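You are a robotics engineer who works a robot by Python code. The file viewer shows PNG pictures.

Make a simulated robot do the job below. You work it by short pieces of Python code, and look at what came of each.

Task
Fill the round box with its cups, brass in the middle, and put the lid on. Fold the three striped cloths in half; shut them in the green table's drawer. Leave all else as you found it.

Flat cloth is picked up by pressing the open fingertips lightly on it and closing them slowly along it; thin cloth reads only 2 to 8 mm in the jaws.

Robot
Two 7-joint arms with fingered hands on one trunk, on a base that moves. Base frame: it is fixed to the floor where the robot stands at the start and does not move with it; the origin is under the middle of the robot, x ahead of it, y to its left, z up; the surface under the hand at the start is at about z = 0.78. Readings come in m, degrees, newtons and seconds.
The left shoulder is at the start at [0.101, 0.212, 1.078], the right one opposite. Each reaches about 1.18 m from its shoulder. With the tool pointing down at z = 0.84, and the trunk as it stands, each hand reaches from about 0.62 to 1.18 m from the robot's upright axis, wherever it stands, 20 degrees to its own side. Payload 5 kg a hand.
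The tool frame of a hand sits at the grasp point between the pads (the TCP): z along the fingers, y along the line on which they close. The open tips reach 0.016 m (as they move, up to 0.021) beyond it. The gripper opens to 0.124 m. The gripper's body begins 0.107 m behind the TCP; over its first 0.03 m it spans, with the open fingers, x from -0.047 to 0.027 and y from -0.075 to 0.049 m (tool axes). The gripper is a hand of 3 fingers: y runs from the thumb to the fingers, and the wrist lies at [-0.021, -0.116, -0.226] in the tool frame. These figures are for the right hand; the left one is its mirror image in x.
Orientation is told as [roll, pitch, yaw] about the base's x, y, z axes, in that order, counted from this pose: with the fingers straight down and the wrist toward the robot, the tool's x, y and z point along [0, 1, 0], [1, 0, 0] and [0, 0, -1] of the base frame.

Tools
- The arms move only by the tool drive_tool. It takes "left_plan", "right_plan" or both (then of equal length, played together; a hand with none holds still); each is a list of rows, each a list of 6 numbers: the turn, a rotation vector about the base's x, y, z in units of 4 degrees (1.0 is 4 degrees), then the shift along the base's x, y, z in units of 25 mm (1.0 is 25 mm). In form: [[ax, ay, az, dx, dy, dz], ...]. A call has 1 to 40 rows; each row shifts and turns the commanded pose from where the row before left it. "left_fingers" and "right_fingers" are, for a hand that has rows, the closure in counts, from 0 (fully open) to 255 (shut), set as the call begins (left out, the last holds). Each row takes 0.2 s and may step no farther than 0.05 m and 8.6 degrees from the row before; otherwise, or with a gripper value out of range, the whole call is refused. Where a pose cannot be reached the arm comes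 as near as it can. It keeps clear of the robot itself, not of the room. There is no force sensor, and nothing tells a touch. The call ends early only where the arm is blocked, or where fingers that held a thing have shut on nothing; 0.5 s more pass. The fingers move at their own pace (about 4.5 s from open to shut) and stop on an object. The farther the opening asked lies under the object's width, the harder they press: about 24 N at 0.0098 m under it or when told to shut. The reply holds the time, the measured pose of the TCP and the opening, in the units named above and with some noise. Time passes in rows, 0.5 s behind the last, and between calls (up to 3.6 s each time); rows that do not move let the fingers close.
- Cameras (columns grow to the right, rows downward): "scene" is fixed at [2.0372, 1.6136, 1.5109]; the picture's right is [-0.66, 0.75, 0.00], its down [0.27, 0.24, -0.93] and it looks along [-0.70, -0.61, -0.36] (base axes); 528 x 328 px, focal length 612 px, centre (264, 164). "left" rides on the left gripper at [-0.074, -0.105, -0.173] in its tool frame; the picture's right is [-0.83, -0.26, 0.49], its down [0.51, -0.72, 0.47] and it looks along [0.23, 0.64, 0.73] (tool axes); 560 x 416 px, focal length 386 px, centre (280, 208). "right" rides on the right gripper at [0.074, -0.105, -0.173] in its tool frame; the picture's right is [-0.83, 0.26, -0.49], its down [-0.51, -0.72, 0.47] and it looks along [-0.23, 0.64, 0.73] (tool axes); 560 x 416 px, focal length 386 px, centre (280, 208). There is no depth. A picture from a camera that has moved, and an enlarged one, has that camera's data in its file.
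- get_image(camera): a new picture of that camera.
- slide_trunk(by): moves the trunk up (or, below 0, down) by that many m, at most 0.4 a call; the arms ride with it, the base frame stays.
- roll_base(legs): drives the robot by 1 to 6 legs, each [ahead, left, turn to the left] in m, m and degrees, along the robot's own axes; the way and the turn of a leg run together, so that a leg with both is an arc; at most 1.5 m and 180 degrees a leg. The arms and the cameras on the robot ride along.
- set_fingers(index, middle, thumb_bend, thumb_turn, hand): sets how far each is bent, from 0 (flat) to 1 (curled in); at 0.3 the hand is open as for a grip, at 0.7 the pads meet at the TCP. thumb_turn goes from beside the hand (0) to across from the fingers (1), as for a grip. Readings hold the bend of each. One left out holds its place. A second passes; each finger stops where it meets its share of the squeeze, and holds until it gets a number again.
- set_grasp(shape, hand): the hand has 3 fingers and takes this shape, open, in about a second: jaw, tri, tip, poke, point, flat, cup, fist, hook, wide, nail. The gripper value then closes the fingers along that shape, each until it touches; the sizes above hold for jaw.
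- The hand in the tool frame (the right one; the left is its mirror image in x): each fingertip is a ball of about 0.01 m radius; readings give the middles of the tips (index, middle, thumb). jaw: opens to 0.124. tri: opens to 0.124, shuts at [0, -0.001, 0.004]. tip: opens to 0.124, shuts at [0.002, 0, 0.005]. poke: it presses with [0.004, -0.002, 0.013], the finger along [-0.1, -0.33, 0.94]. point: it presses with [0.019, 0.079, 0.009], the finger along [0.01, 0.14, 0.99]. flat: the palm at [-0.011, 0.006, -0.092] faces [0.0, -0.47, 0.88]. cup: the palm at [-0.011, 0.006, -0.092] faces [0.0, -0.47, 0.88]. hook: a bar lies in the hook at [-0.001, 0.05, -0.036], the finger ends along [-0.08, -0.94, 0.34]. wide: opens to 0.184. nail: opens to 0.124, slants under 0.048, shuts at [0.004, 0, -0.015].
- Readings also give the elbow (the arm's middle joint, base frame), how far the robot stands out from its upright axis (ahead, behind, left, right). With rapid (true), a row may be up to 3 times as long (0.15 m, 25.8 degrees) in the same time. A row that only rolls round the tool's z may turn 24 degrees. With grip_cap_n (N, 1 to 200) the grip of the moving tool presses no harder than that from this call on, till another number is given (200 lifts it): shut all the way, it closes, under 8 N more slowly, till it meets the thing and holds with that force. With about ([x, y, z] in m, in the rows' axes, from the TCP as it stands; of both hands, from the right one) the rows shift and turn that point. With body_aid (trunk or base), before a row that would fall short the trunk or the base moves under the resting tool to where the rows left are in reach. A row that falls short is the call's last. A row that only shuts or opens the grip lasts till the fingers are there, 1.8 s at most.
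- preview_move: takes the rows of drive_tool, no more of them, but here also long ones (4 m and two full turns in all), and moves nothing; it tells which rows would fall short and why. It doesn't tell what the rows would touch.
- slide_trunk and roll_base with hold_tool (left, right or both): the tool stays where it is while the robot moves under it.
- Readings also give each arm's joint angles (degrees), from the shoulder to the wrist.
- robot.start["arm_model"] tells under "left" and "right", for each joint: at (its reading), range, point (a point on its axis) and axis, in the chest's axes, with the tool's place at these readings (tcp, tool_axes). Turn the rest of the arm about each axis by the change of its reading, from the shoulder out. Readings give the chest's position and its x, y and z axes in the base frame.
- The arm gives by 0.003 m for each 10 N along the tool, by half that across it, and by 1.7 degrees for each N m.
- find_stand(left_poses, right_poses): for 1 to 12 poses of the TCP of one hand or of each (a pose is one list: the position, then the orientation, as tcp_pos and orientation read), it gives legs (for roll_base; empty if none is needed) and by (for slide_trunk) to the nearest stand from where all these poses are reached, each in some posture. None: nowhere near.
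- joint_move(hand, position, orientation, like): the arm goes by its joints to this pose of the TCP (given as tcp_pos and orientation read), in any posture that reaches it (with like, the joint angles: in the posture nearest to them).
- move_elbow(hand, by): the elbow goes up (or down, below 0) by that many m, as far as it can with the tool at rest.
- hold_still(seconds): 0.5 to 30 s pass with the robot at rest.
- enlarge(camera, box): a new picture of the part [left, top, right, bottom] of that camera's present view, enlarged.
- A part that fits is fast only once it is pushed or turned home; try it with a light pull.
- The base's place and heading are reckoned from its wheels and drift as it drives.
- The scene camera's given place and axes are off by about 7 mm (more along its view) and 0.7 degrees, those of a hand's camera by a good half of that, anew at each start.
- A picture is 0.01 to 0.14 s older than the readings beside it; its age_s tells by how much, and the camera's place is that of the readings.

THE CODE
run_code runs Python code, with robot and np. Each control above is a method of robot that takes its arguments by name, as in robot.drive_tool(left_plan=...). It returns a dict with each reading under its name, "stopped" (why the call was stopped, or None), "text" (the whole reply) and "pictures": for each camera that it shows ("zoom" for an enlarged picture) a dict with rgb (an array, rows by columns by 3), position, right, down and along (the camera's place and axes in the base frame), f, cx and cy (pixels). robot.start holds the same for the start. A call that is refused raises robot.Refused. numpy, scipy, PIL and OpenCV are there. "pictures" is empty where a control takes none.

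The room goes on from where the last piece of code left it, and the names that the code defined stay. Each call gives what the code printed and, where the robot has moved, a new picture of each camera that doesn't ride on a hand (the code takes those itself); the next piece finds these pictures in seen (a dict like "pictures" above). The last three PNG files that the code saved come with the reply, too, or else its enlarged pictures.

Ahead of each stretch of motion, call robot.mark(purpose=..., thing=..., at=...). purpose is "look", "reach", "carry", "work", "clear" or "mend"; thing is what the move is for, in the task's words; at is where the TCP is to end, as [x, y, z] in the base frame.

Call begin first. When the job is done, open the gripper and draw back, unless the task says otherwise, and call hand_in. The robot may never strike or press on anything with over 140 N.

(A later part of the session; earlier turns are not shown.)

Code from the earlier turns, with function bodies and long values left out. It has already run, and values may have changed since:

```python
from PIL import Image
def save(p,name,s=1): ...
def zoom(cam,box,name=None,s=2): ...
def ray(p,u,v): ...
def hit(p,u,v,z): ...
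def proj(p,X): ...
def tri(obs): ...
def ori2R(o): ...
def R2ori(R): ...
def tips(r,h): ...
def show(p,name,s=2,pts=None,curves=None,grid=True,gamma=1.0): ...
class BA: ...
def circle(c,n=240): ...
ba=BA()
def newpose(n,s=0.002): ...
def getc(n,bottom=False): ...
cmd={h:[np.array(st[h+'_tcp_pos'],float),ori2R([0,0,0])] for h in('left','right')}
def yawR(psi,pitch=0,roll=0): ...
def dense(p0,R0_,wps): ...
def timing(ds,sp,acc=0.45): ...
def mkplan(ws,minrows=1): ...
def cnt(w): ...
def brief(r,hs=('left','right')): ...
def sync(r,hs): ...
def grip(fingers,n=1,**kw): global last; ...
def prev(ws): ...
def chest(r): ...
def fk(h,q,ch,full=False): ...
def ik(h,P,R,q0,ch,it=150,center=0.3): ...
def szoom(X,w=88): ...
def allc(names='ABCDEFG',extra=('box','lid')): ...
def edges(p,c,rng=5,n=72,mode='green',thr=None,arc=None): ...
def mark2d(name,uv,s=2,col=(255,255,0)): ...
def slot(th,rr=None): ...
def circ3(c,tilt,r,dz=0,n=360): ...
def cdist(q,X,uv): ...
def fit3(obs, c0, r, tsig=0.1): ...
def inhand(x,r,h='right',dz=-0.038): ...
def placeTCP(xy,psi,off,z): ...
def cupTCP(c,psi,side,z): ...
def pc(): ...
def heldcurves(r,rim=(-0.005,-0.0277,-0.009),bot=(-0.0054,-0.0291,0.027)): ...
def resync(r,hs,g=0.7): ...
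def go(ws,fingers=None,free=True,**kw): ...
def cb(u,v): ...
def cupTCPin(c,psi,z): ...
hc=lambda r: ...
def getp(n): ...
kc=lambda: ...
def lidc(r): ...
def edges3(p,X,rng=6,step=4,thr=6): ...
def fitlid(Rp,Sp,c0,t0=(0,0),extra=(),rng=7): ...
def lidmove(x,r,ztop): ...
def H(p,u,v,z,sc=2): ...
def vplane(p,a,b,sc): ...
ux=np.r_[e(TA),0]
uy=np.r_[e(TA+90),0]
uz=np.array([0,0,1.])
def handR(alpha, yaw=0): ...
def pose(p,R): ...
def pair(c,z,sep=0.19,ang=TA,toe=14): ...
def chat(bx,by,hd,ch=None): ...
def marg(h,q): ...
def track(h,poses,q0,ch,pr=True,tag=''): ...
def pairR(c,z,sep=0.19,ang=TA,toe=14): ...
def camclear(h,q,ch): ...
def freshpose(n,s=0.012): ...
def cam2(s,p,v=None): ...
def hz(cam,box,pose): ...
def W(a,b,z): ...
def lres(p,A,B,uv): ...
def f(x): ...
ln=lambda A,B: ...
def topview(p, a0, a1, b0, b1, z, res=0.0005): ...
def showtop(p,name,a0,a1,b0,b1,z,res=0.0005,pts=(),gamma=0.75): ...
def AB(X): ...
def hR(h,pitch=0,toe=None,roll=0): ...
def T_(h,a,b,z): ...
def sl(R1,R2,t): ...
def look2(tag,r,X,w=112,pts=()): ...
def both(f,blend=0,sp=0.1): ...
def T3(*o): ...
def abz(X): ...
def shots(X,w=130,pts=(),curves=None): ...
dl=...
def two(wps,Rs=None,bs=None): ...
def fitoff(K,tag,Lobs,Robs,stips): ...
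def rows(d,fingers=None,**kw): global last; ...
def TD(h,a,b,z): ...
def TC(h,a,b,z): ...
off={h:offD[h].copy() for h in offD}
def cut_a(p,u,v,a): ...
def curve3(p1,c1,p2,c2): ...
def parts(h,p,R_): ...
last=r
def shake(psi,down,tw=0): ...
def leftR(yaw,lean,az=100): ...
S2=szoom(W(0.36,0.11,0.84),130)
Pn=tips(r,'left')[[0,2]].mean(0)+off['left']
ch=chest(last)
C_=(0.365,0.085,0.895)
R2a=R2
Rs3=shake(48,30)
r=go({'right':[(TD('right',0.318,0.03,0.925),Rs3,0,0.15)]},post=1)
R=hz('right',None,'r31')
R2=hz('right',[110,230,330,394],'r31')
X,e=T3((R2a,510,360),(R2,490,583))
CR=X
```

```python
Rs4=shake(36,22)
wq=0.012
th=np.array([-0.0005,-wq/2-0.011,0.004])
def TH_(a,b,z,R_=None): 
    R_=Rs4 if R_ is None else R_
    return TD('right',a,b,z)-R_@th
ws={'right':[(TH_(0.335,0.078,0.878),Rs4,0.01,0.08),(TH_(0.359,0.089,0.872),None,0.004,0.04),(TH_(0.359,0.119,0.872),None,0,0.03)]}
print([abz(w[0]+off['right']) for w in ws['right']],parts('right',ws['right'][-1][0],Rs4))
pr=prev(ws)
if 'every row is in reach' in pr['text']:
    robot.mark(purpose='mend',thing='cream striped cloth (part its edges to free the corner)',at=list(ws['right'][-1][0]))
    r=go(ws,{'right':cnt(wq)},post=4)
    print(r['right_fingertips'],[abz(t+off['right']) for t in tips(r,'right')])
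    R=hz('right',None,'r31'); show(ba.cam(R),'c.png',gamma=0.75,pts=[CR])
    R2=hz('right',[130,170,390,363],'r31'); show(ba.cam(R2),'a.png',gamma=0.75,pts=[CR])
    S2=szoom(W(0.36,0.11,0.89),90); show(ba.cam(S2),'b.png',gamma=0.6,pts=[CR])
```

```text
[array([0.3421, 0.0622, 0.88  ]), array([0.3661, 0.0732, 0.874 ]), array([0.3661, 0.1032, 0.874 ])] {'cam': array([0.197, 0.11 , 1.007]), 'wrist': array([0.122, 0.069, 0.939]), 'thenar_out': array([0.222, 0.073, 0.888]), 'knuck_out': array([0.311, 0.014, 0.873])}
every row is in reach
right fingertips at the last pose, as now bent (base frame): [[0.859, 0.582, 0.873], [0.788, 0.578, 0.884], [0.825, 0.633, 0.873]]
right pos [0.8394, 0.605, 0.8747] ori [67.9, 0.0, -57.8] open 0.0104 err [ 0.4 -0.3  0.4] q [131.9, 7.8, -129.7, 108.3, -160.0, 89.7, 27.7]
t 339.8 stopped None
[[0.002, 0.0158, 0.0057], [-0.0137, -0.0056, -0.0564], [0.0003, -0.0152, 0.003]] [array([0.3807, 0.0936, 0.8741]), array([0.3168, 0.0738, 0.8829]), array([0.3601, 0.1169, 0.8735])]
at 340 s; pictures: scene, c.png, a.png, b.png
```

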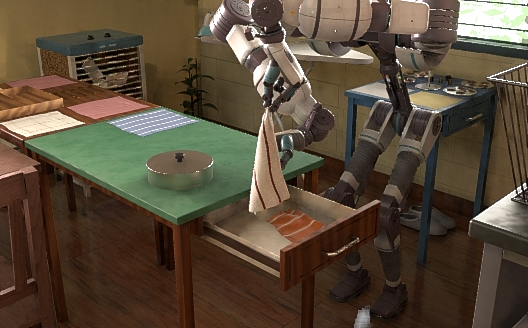

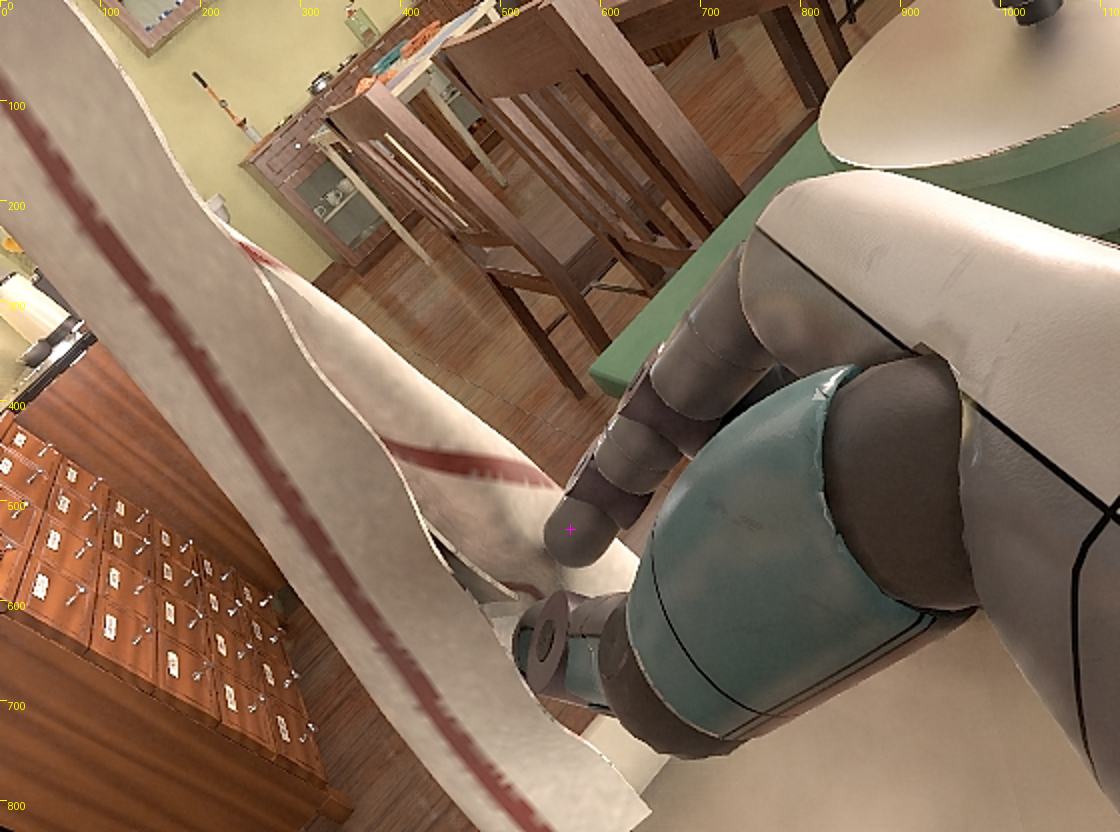

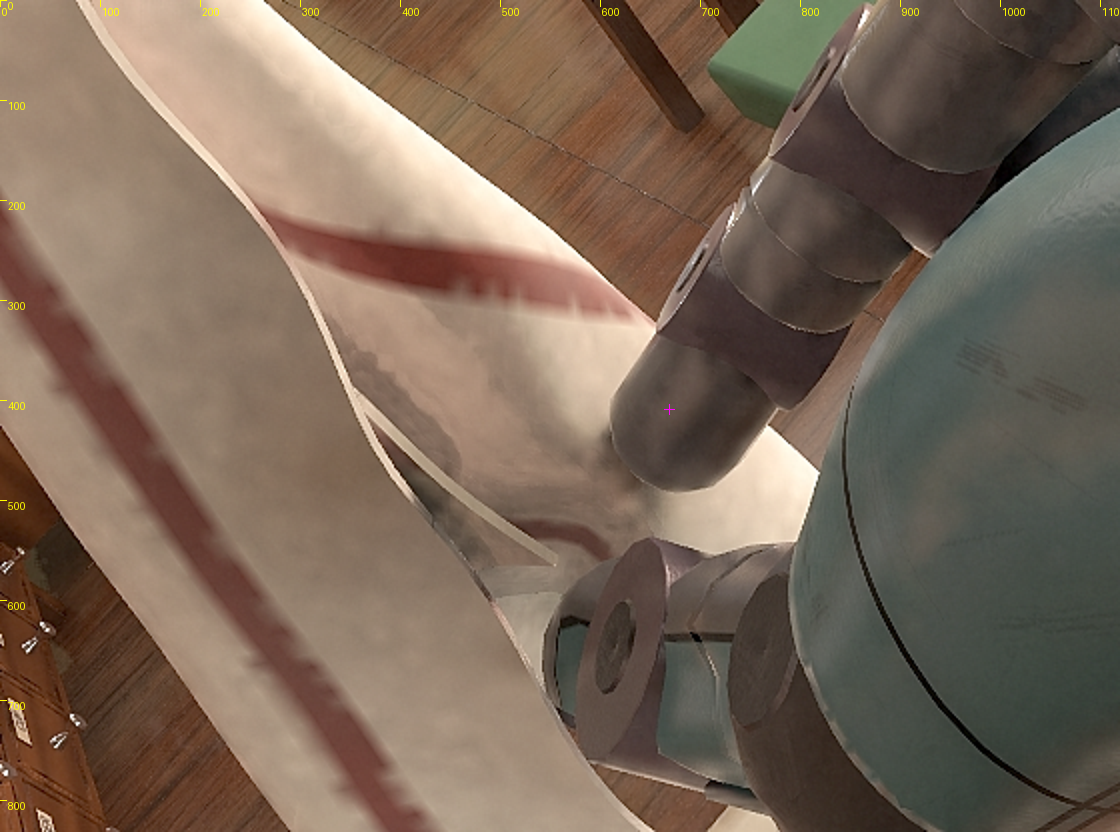

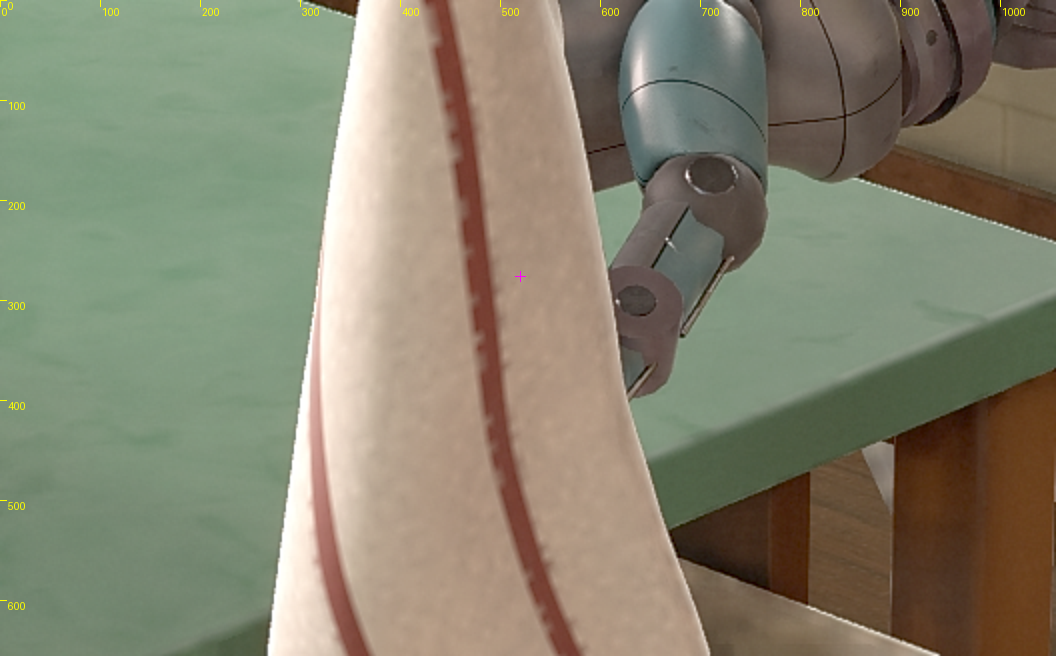

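```python
for z in (0.905,0.9,0.895,0.89): 
    p=H(R2,555,560,z); print('corner',abz(p),'%.4f'%np.linalg.norm(p-Pn))
print('old dist',np.linalg.norm(CR-Pn))
print('side edge',[abz(H(R2,u,v,z)) for u,v,z in [(500,566,0.897),(468,570,0.896)]])
print('hem',[abz(H(R2,u,v,z)) for u,v,z in [(480,497,0.909),(420,445,0.917),(360,392,0.925)]])
for u,v in [(350,385),(440,530),(495,603),(545,690),(590,765)]:
    print('wing',(u,v),[np.round(cut_a(R2,u,v,a_),3) for a_ in (0.345,0.355,0.365)])
# the left edge's silhouette in the scene picture
for u,v in [(565,60),(592,180),(615,330),(630,410),(660,500),(705,640)]:
    print('scene',(u,v),[np.round(cut_a(S2,u,v,a_),3) for a_ in (0.345,0.355)])
R3=hz('right',[190,240,310,330],'r31'); show(ba.cam(R3),'a.png',gamma=0.75)
```

```text
corner [0.3405 0.1169 0.905 ] 0.1663
corner [0.3474 0.1173 0.9   ] 0.1694
corner [0.3542 0.1176 0.895 ] 0.1728
corner [0.3611 0.1179 0.89  ] 0.1766
old dist 0.17190127813587844
side edge [array([0.3585, 0.1222, 0.897 ]), array([0.3642, 0.1253, 0.896 ])]
hem [array([0.3524, 0.1176, 0.909 ]), array([0.3553, 0.1178, 0.917 ]), array([0.3581, 0.1178, 0.925 ])]
wing (350, 385) [array([0.345, 0.117, 0.933]), array([0.355, 0.118, 0.928]), array([0.365, 0.118, 0.923])]
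wing (440, 530) [array([0.345, 0.122, 0.915]), array([0.355, 0.123, 0.908]), array([0.365, 0.124, 0.902])]
wing (495, 603) [array([0.345, 0.124, 0.904]), array([0.355, 0.125, 0.897]), array([0.365, 0.126, 0.89 ])]
wing (545, 690) [array([0.345, 0.128, 0.892]), array([0.355, 0.129, 0.884]), array([0.365, 0.13 , 0.876])]
wing (590, 765) [array([0.345, 0.131, 0.88 ]), array([0.355, 0.133, 0.871]), array([0.365, 0.134, 0.863])]
scene (565, 60) [array([0.345, 0.105, 0.954]), array([0.355, 0.115, 0.958])]
scene (592, 180) [array([0.345, 0.114, 0.926]), array([0.355, 0.123, 0.931])]
scene (615, 330) [array([0.345, 0.122, 0.89 ]), array([0.355, 0.131, 0.895])]
scene (630, 410) [array([0.345, 0.127, 0.871]), array([0.355, 0.136, 0.876])]
scene (660, 500) [array([0.345, 0.137, 0.85 ]), array([0.355, 0.146, 0.856])]
scene (705, 640) [array([0.345, 0.152, 0.818]), array([0.355, 0.161, 0.824])]
at 340 s; pictures: a.png
```

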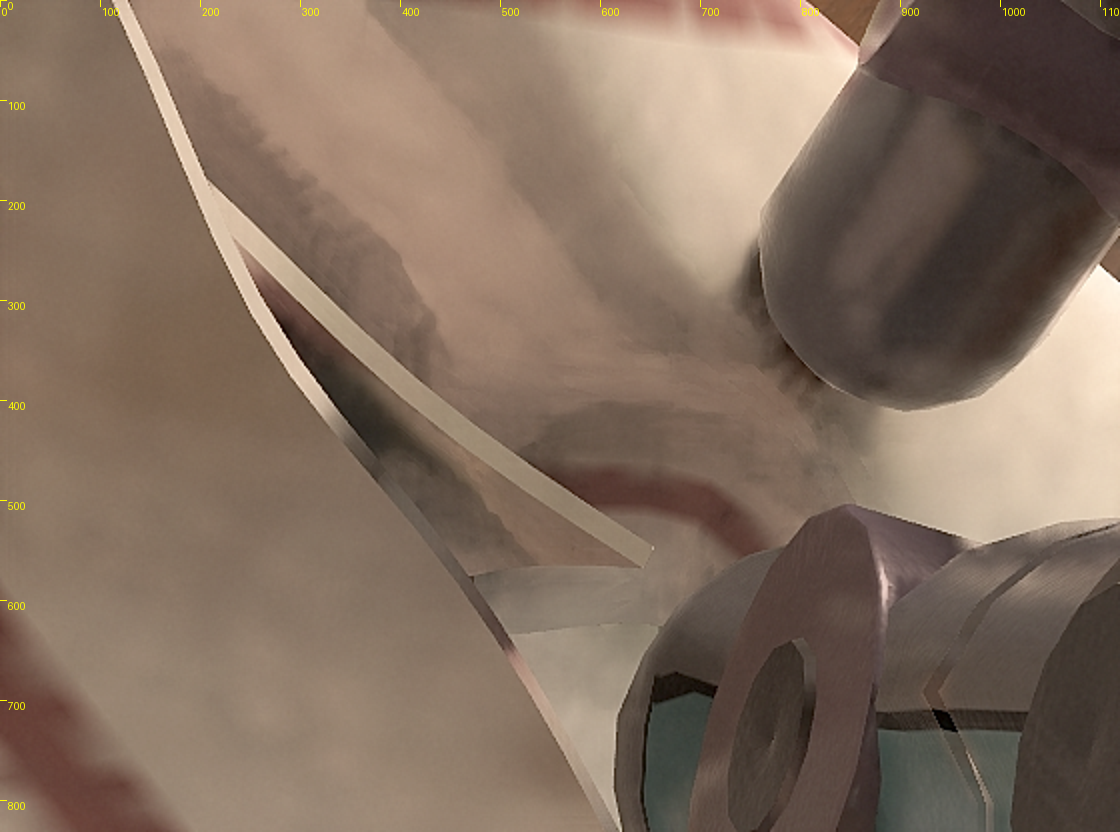

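```python
Rs5=shake(44,22)
robot.mark(purpose='mend',thing='cream striped cloth (pinch its hanging corner)',at=list(CR-off['right']))
pre=CR-off['right']-Rs5[:,2]*0.032
ws={'right':[(TH_(0.362,0.094,0.872),None,0.006,0.035),(TH_(0.337,0.082,0.876),sl(Rs4,Rs5,0.5),0.008,0.05),(pre,Rs5,0,0.05)]}
r=go(ws,post=6)
print([abz(t+off['right']) for t in tips(r,'right')])
R=hz('right',None,'r31'); show(ba.cam(R),'c.png',gamma=0.75,pts=[CR])
R2=hz('right',[170,220,350,354],'r31'); show(ba.cam(R2),'a.png',gamma=0.75,pts=[CR,W(0.3564,0.105,0.8979),W(0.3567,0.0992,0.9372),W(0.3562,0.109,0.8622)]+list(tips(r,'right')+off['right']))
S2=szoom(W(0.36,0.11,0.89),90); show(ba.cam(S2),'b.png',gamma=0.6,pts=[CR]+list(tips(r,'right')+off['right']))
```

```text
right pos [0.8015, 0.5807, 0.911] ori [68.1, 0.0, -49.8] open 0.0104 err [ 0.  -0.3  0.1] q [140.4, 11.2, -135.2, 118.9, -163.7, 85.0, 31.5]
t 343.5 stopped None
[array([0.3456, 0.069 , 0.9104]), array([0.285 , 0.0405, 0.919 ]), array([0.3219, 0.0892, 0.9099])]
at 344 s; pictures: scene, c.png, a.png, b.png
```

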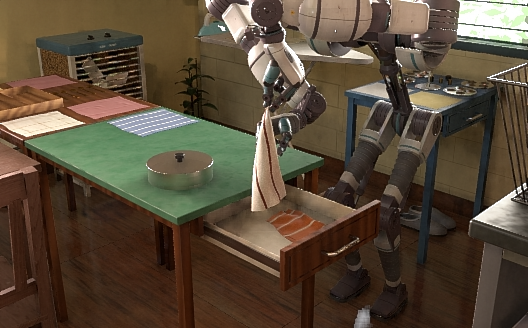

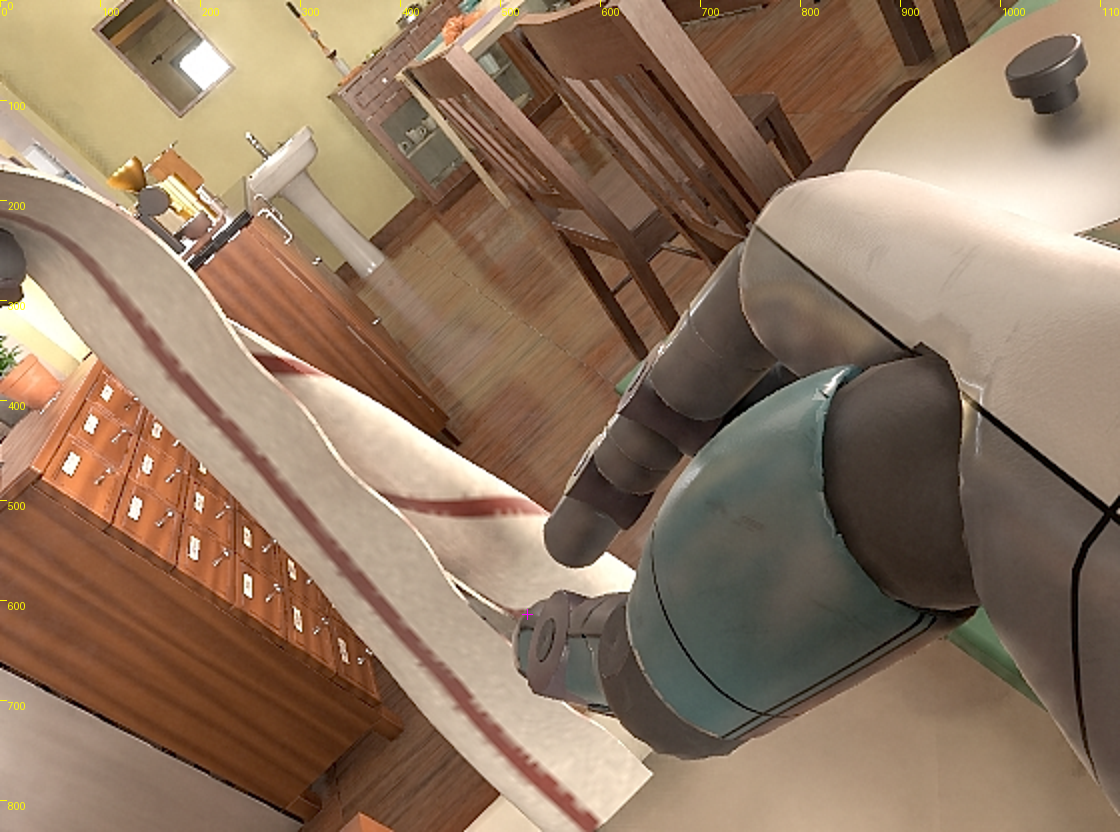

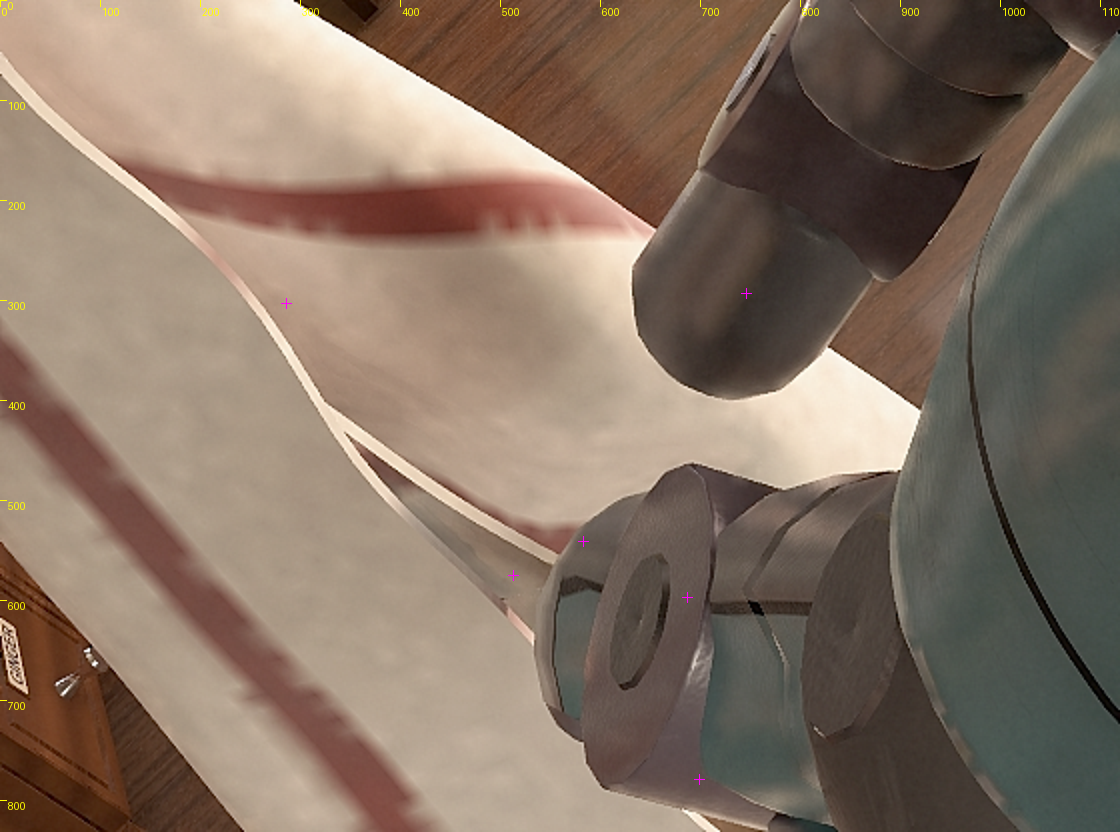

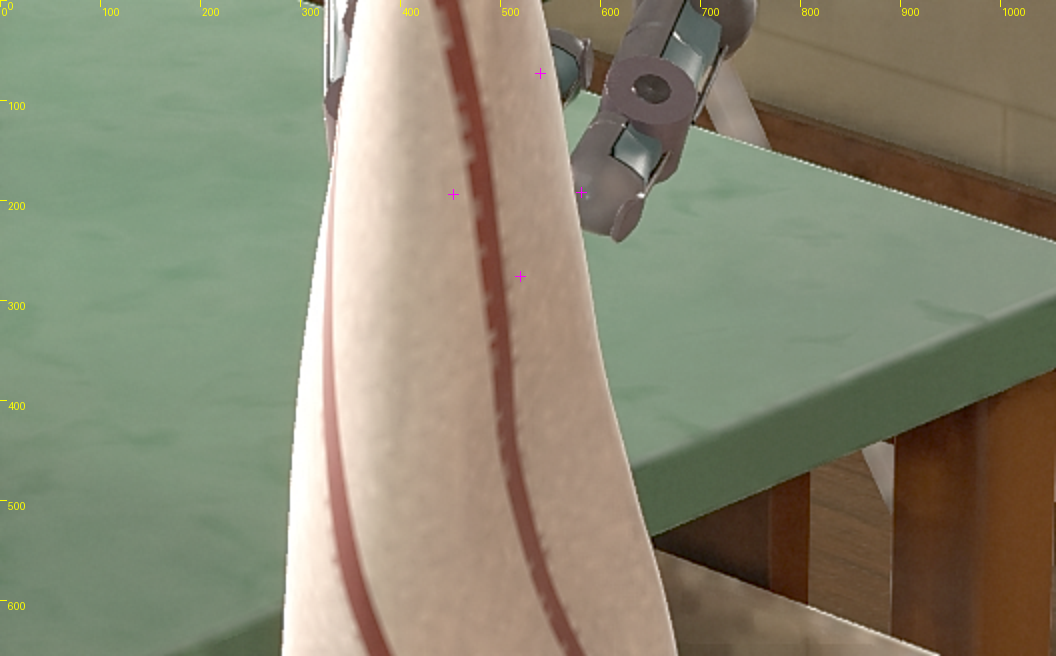

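```python
c=ba.cam(R2)
CR2=CR+0.0021*np.array(c['down'])-0.001*np.array(c['right'])
dside=0.65*ux+0.74*uy-0.19*uz; dhem=0.26*ux+0.21*uy+0.94*uz
Q=CR2+0.003*dside+0.0032*dhem
print(abz(CR2),abz(Q))
tq=Q-off['right']-Rs5@np.array([0.001,0,0.005])
r=go({'right':[(tq,None,0,0.03)]},post=3)
R2=hz('right',[200,220,340,324],'r31'); show(ba.cam(R2),'a.png',gamma=0.75,pts=[CR2,Q]+list(tips(r,'right')+off['right']))
print(proj(ba.cam(R2),CR2)*2,proj(ba.cam(R2),Q)*2)
```

```text
[0.3513 0.0993 0.8978] [0.3541 0.1022 0.9003]
right pos [0.8224, 0.6017, 0.9015] ori [68.1, 0.0, -49.8] open 0.0104 err [-0.6 -0.2 -0. ] q [137.6, 9.9, -133.3, 114.1, -163.8, 83.5, 29.3]
t 345.7 stopped None
[740.1724 580.8438] [673.0682 570.6788]
at 346 s; pictures: scene, a.png
```

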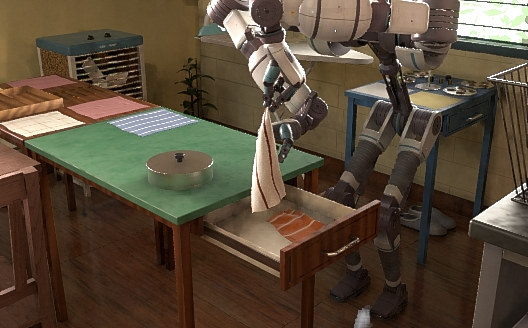

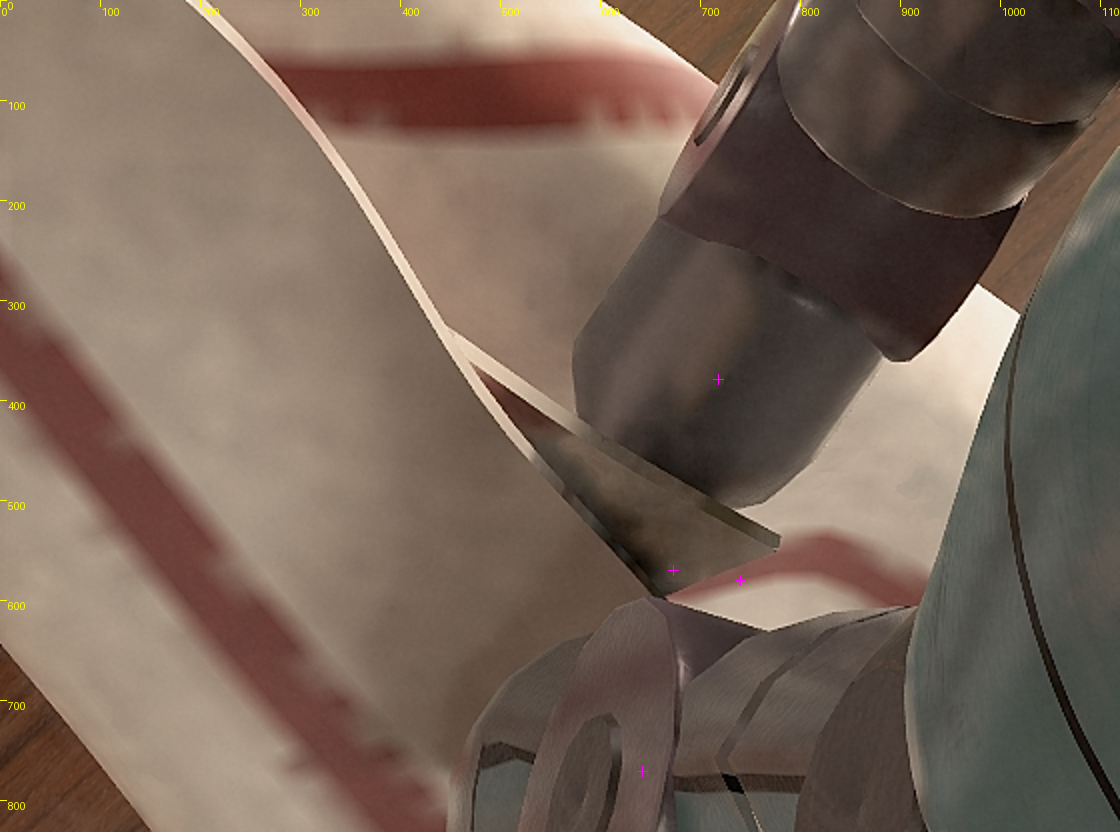

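```python
ims=[]
for i in range(4):
    p=hz('right',[200,220,340,324],'r31'); ims.append(np.asarray(p['rgb'])[140:340,200:440]); print(p.get('age_s'))
im=np.vstack([np.hstack(ims[:2]),np.hstack(ims[2:])]); Image.fromarray((255*(im/255.)**0.7).astype('uint8')).resize((960,800),Image.BICUBIC).save('a.png')
R2=p
```

```text
0.079
0.079
0.079
0.079
at 346 s; pictures: a.png
```

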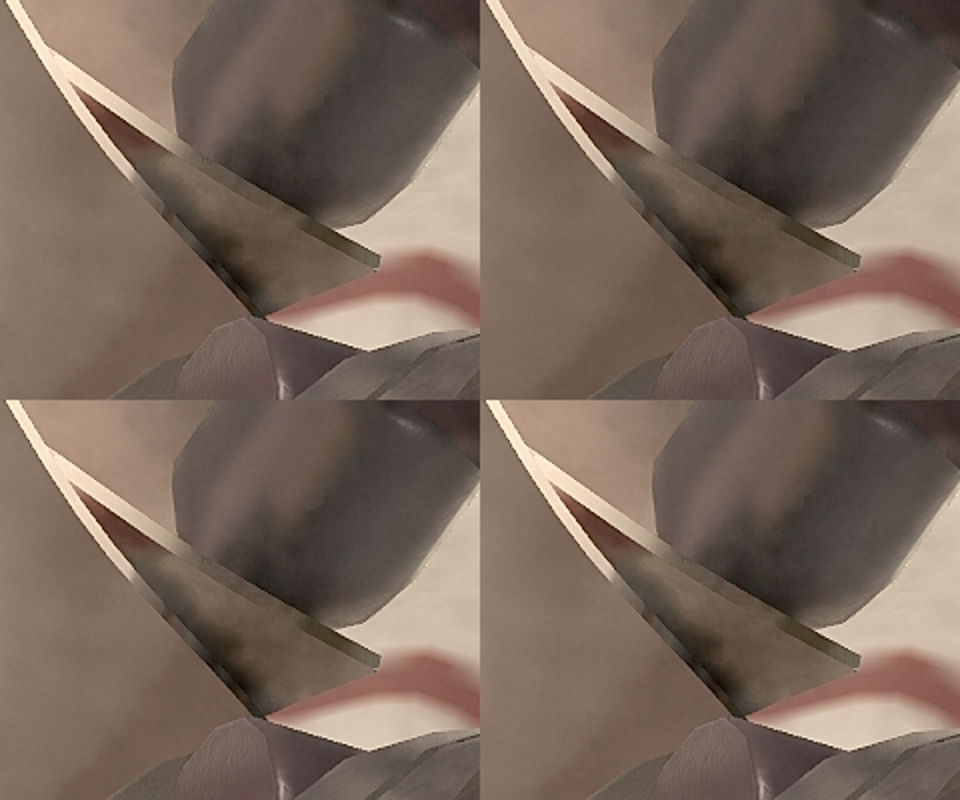

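```python
c=ba.cam(R2)
d=0.0023*np.array(c['right'])-0.0021*np.array(c['down'])
r=go({'right':[(cmd['right'][0]+d,None,0,0.02)]})
r=grip({'right':255},n=2)
print(r['right_bend'])
R2=hz('right',[200,220,340,324],'r31'); show(ba.cam(R2),'a.png',gamma=0.7)
```

```text
right pos [0.8222, 0.5987, 0.9013] ori [68.1, 0.0, -49.8] open 0.0104 err [-0.   0.  -0.2] q [137.7, 10.2, -133.4, 114.4, -164.0, 83.4, 29.4]
t 346.3 stopped None
right pos [0.8223, 0.5989, 0.9014] ori [68.1, 0.0, -49.8] open 0.0 err [0.1 0.2 0. ] q [137.7, 10.2, -133.4, 114.4, -164.0, 83.5, 29.4]
t 347.4 stopped None
 tips [[0.0021, 0.0078, 0.0063], [-0.0137, -0.0056, -0.0564], [0.0, -0.0098, 0.0033]]
[0.68, 0.93, 0.7, 1.0]
at 348 s; pictures: scene, a.png
```

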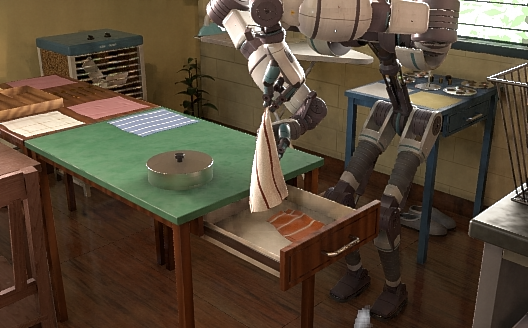

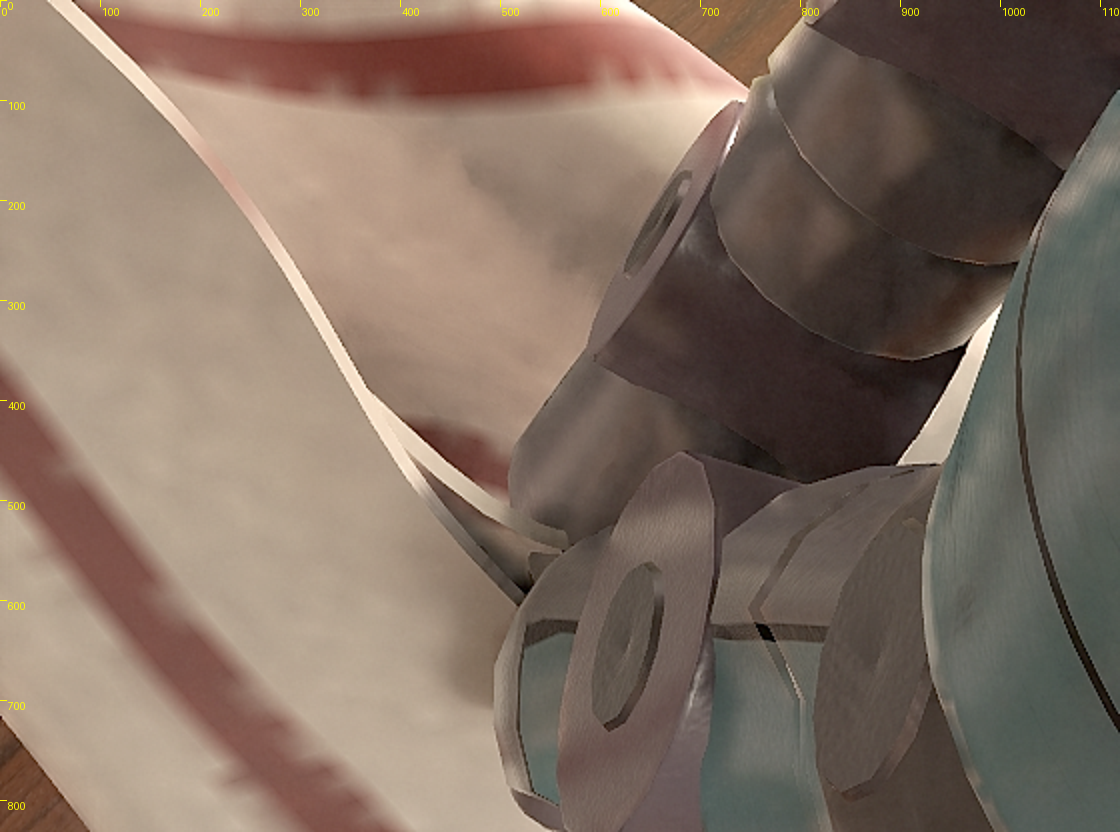

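```python
robot.mark(purpose='mend',thing='cream striped cloth (draw its hem out between both hands)',at=list(TD('right',0.35,-0.05,1.0)))
r=go({'right':[(cmd['right'][0]-0.038*uy-0.006*ux+0.014*uz,None,0,0.035)]},post=2)
print(r['right_fingertips'],r['right_bend'])
R=hz('right',None,'r31'); show(ba.cam(R),'c.png',gamma=0.75)
R2=hz('right',[170,200,350,334],'r31'); show(ba.cam(R2),'a.png',gamma=0.7)
```

```text
right pos [0.8142, 0.5612, 0.9153] ori [68.2, 0.0, -49.8] open 0.0 err [ 0.4  0.1 -0.1] q [143.2, 11.3, -138.5, 118.8, -163.8, 81.9, 34.2]
t 350.4 stopped None
[[0.0031, 0.0048, 0.0057], [-0.0126, -0.0025, -0.0705], [-0.0006, -0.0078, 0.0027]] [0.69, 1.0, 0.7, 1.0]
at 351 s; pictures: scene, c.png, a.png
```

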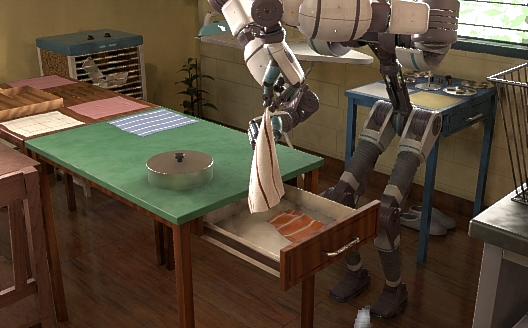

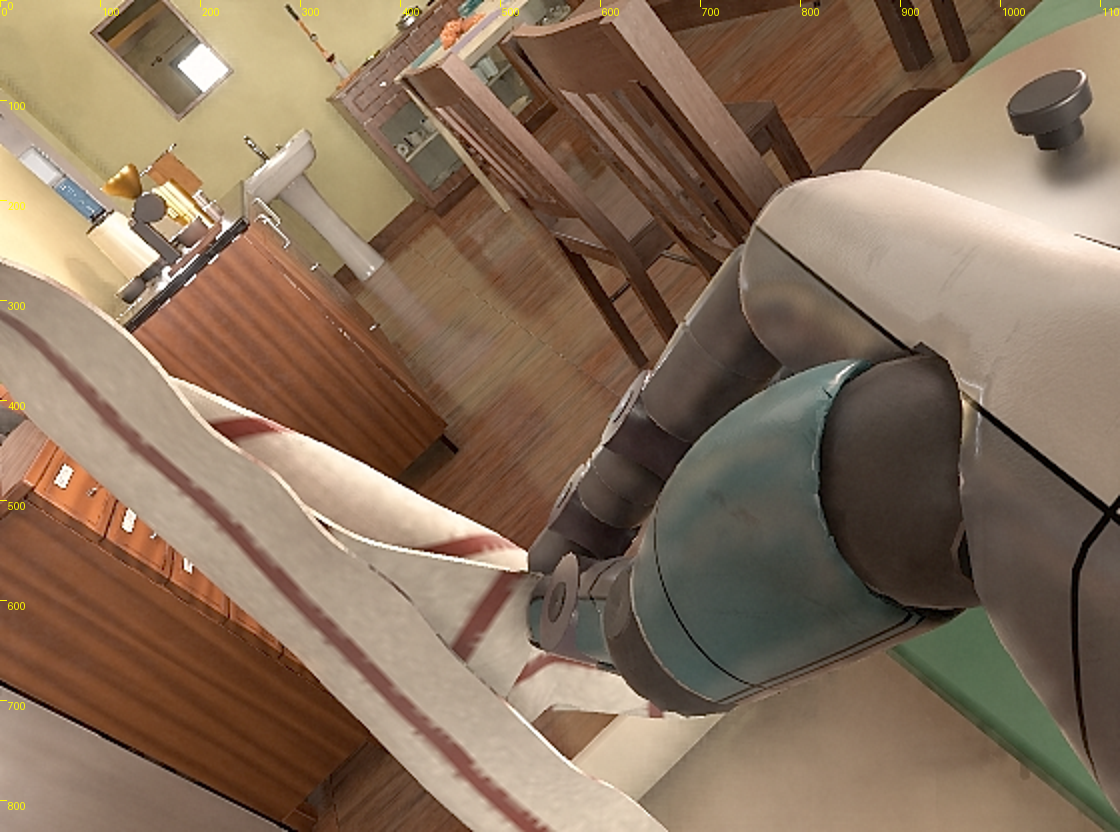

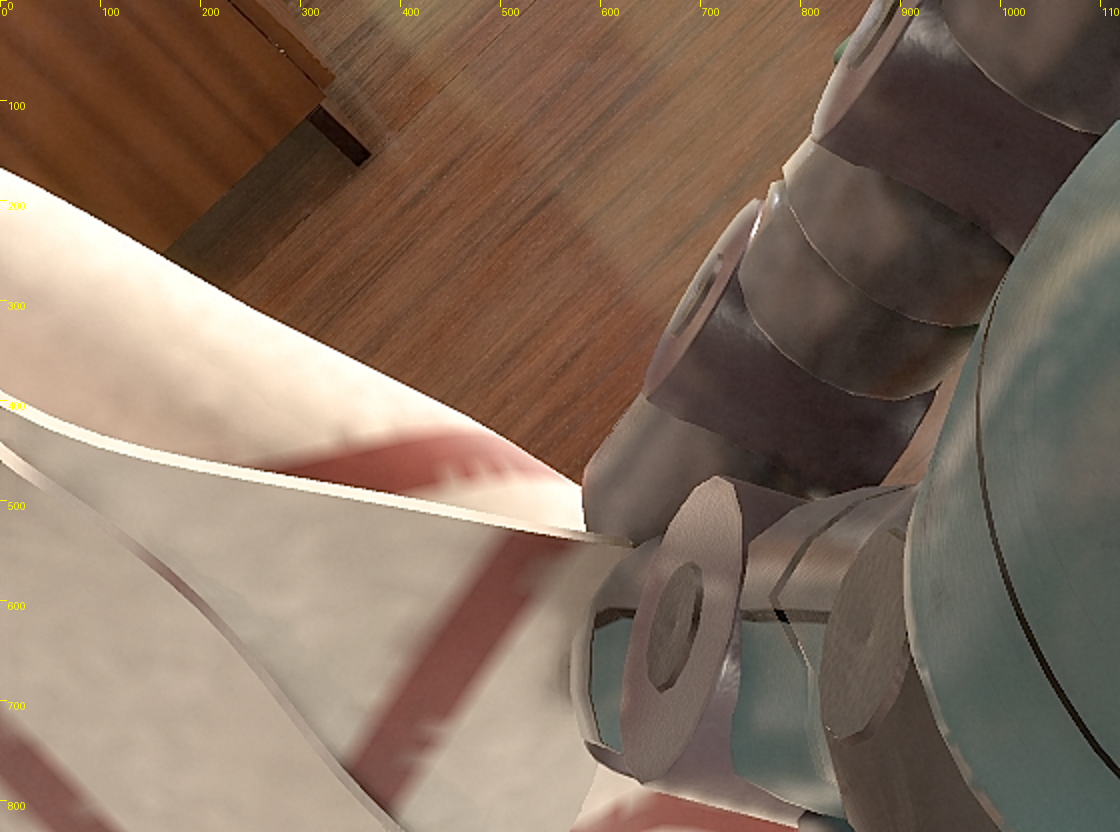

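```python
RLf=hR('left',-12,toe=14,roll=0); RRf=hR('right',-12,toe=9,roll=-8)
R0r=cmd['right'][1]
ws={'left':[(TD('left',0.382,0.142,1.063),leftR(70,28,115),0.0,0.2),(TD('left',0.372,0.17,1.05),leftR(20,26,140),0.01,0.2),(TD('left',0.335,0.222,0.985),RLf,0,0.15)],
    'right':[(TD('right',0.348,0.052,0.922),sl(R0r,RRf,0.15),0.0,0.2),(TD('right',0.348,0.045,0.928),sl(R0r,RRf,0.4),0.01,0.2),(TD('right',0.335,0.040,0.985),RRf,0,0.15)]}
out,end=mkplan(ws)
pl=cmd['left'][0]+off['left']+np.cumsum(out['left'][:,3:],0)*0.025; pq=cmd['right'][0]+off['right']+np.cumsum(out['right'][:,3:],0)*0.025
print(len(pl),np.round(np.linalg.norm(pl-pq,axis=1),3))
for i in range(3): print(parts('left',*ws['left'][i][:2]),'\n   ',parts('right',*ws['right'][i][:2]))
pr=prev(ws)
```

```text
29 [0.174 0.173 0.173 0.172 0.172 0.171 0.171 0.171 0.171 0.171 0.171 0.172
 0.172 0.173 0.173 0.174 0.174 0.173 0.17  0.168 0.166 0.165 0.166 0.167
 0.169 0.172 0.176 0.18  0.182]
{'cam': array([0.375, 0.105, 1.275]), 'wrist': array([0.274, 0.144, 1.294]), 'thenar_out': array([0.3  , 0.155, 1.185]), 'knuck_out': array([0.346, 0.225, 1.117])} 
    {'cam': array([0.186, 0.046, 1.064]), 'wrist': array([ 0.122, -0.024,  1.012]), 'thenar_out': array([ 0.216, -0.008,  0.953]), 'knuck_out': array([ 0.316, -0.046,  0.943])}
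{'cam': array([0.24 , 0.114, 1.211]), 'wrist': array([0.186, 0.209, 1.22 ]), 'thenar_out': array([0.264, 0.217, 1.14 ]), 'knuck_out': array([0.368, 0.243, 1.126])} 
    {'cam': array([0.196, 0.062, 1.079]), 'wrist': array([ 0.143, -0.031,  1.059]), 'thenar_out': array([ 0.231, -0.021,  0.99 ]), 'knuck_out': array([ 0.336, -0.044,  0.983])}
{'cam': array([0.182, 0.176, 1.129]), 'wrist': array([0.183, 0.27 , 1.184]), 'thenar_out': array([0.26 , 0.272, 1.102]), 'knuck_out': array([0.363, 0.248, 1.083])} 
    {'cam': array([0.186, 0.116, 1.121]), 'wrist': array([0.179, 0.029, 1.186]), 'thenar_out': array([0.256, 0.011, 1.106]), 'knuck_out': array([0.361, 0.024, 1.086])}
every row is in reach
left fingertips at the last pose, as now bent (base frame): [[0.824, 0.721, 0.984], [0.802, 0.742, 1.057], [0.81, 0.729, 0.982]]
right fingertips at the last pose, as now bent (base frame): [[0.809, 0.548, 0.981], [0.787, 0.542, 1.056], [0.796, 0.543, 0.981]]
at 351 s; pictures: scene
```

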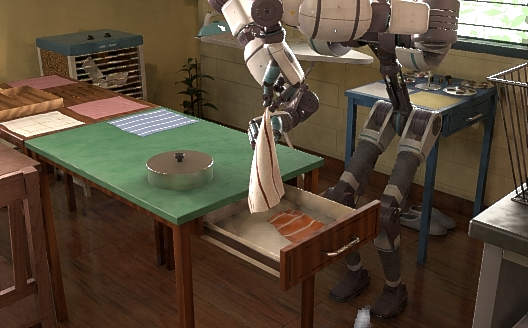

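```python
r=go(ws,post=4)
print(r['left_fingertips'],r['right_fingertips'])
S,L,R=shots(W(0.34,0.13,0.85),200,curves=dl)
```

```text
left pos [0.8152, 0.7273, 0.9869] ori [2.9, -11.6, -18.1] open 0.0 err [-0.3 -0.8 -0.8] q [145.6, 61.6, -115.5, 117.2, 58.1, -46.4, 53.0]
right pos [0.8025, 0.5459, 0.9857] ori [-9.9, -10.3, 7.3] open 0.0 err [-1.4  1.6  0.4] q [150.5, 19.5, -119.0, 111.1, -122.5, 68.5, -87.6]
t 358.1 stopped None
!! right off by [-0.0014  0.0016  0.0004] ["left joints allow a turn about the tool's z of: [200.0, -130.0]", "right joints allow a turn about the tool's z of: [300.0, -50.0]"]
[[-0.0069, -0.0104, -0.0011], [0.0126, -0.0017, -0.0722], [0.0097, 0.0032, -0.0015]] [[0.0055, 0.0055, 0.0047], [-0.0126, -0.0025, -0.0705], [-0.0007, -0.0084, 0.0034]]
at 359 s; pictures: scene, b.png, a.png, c.png
```

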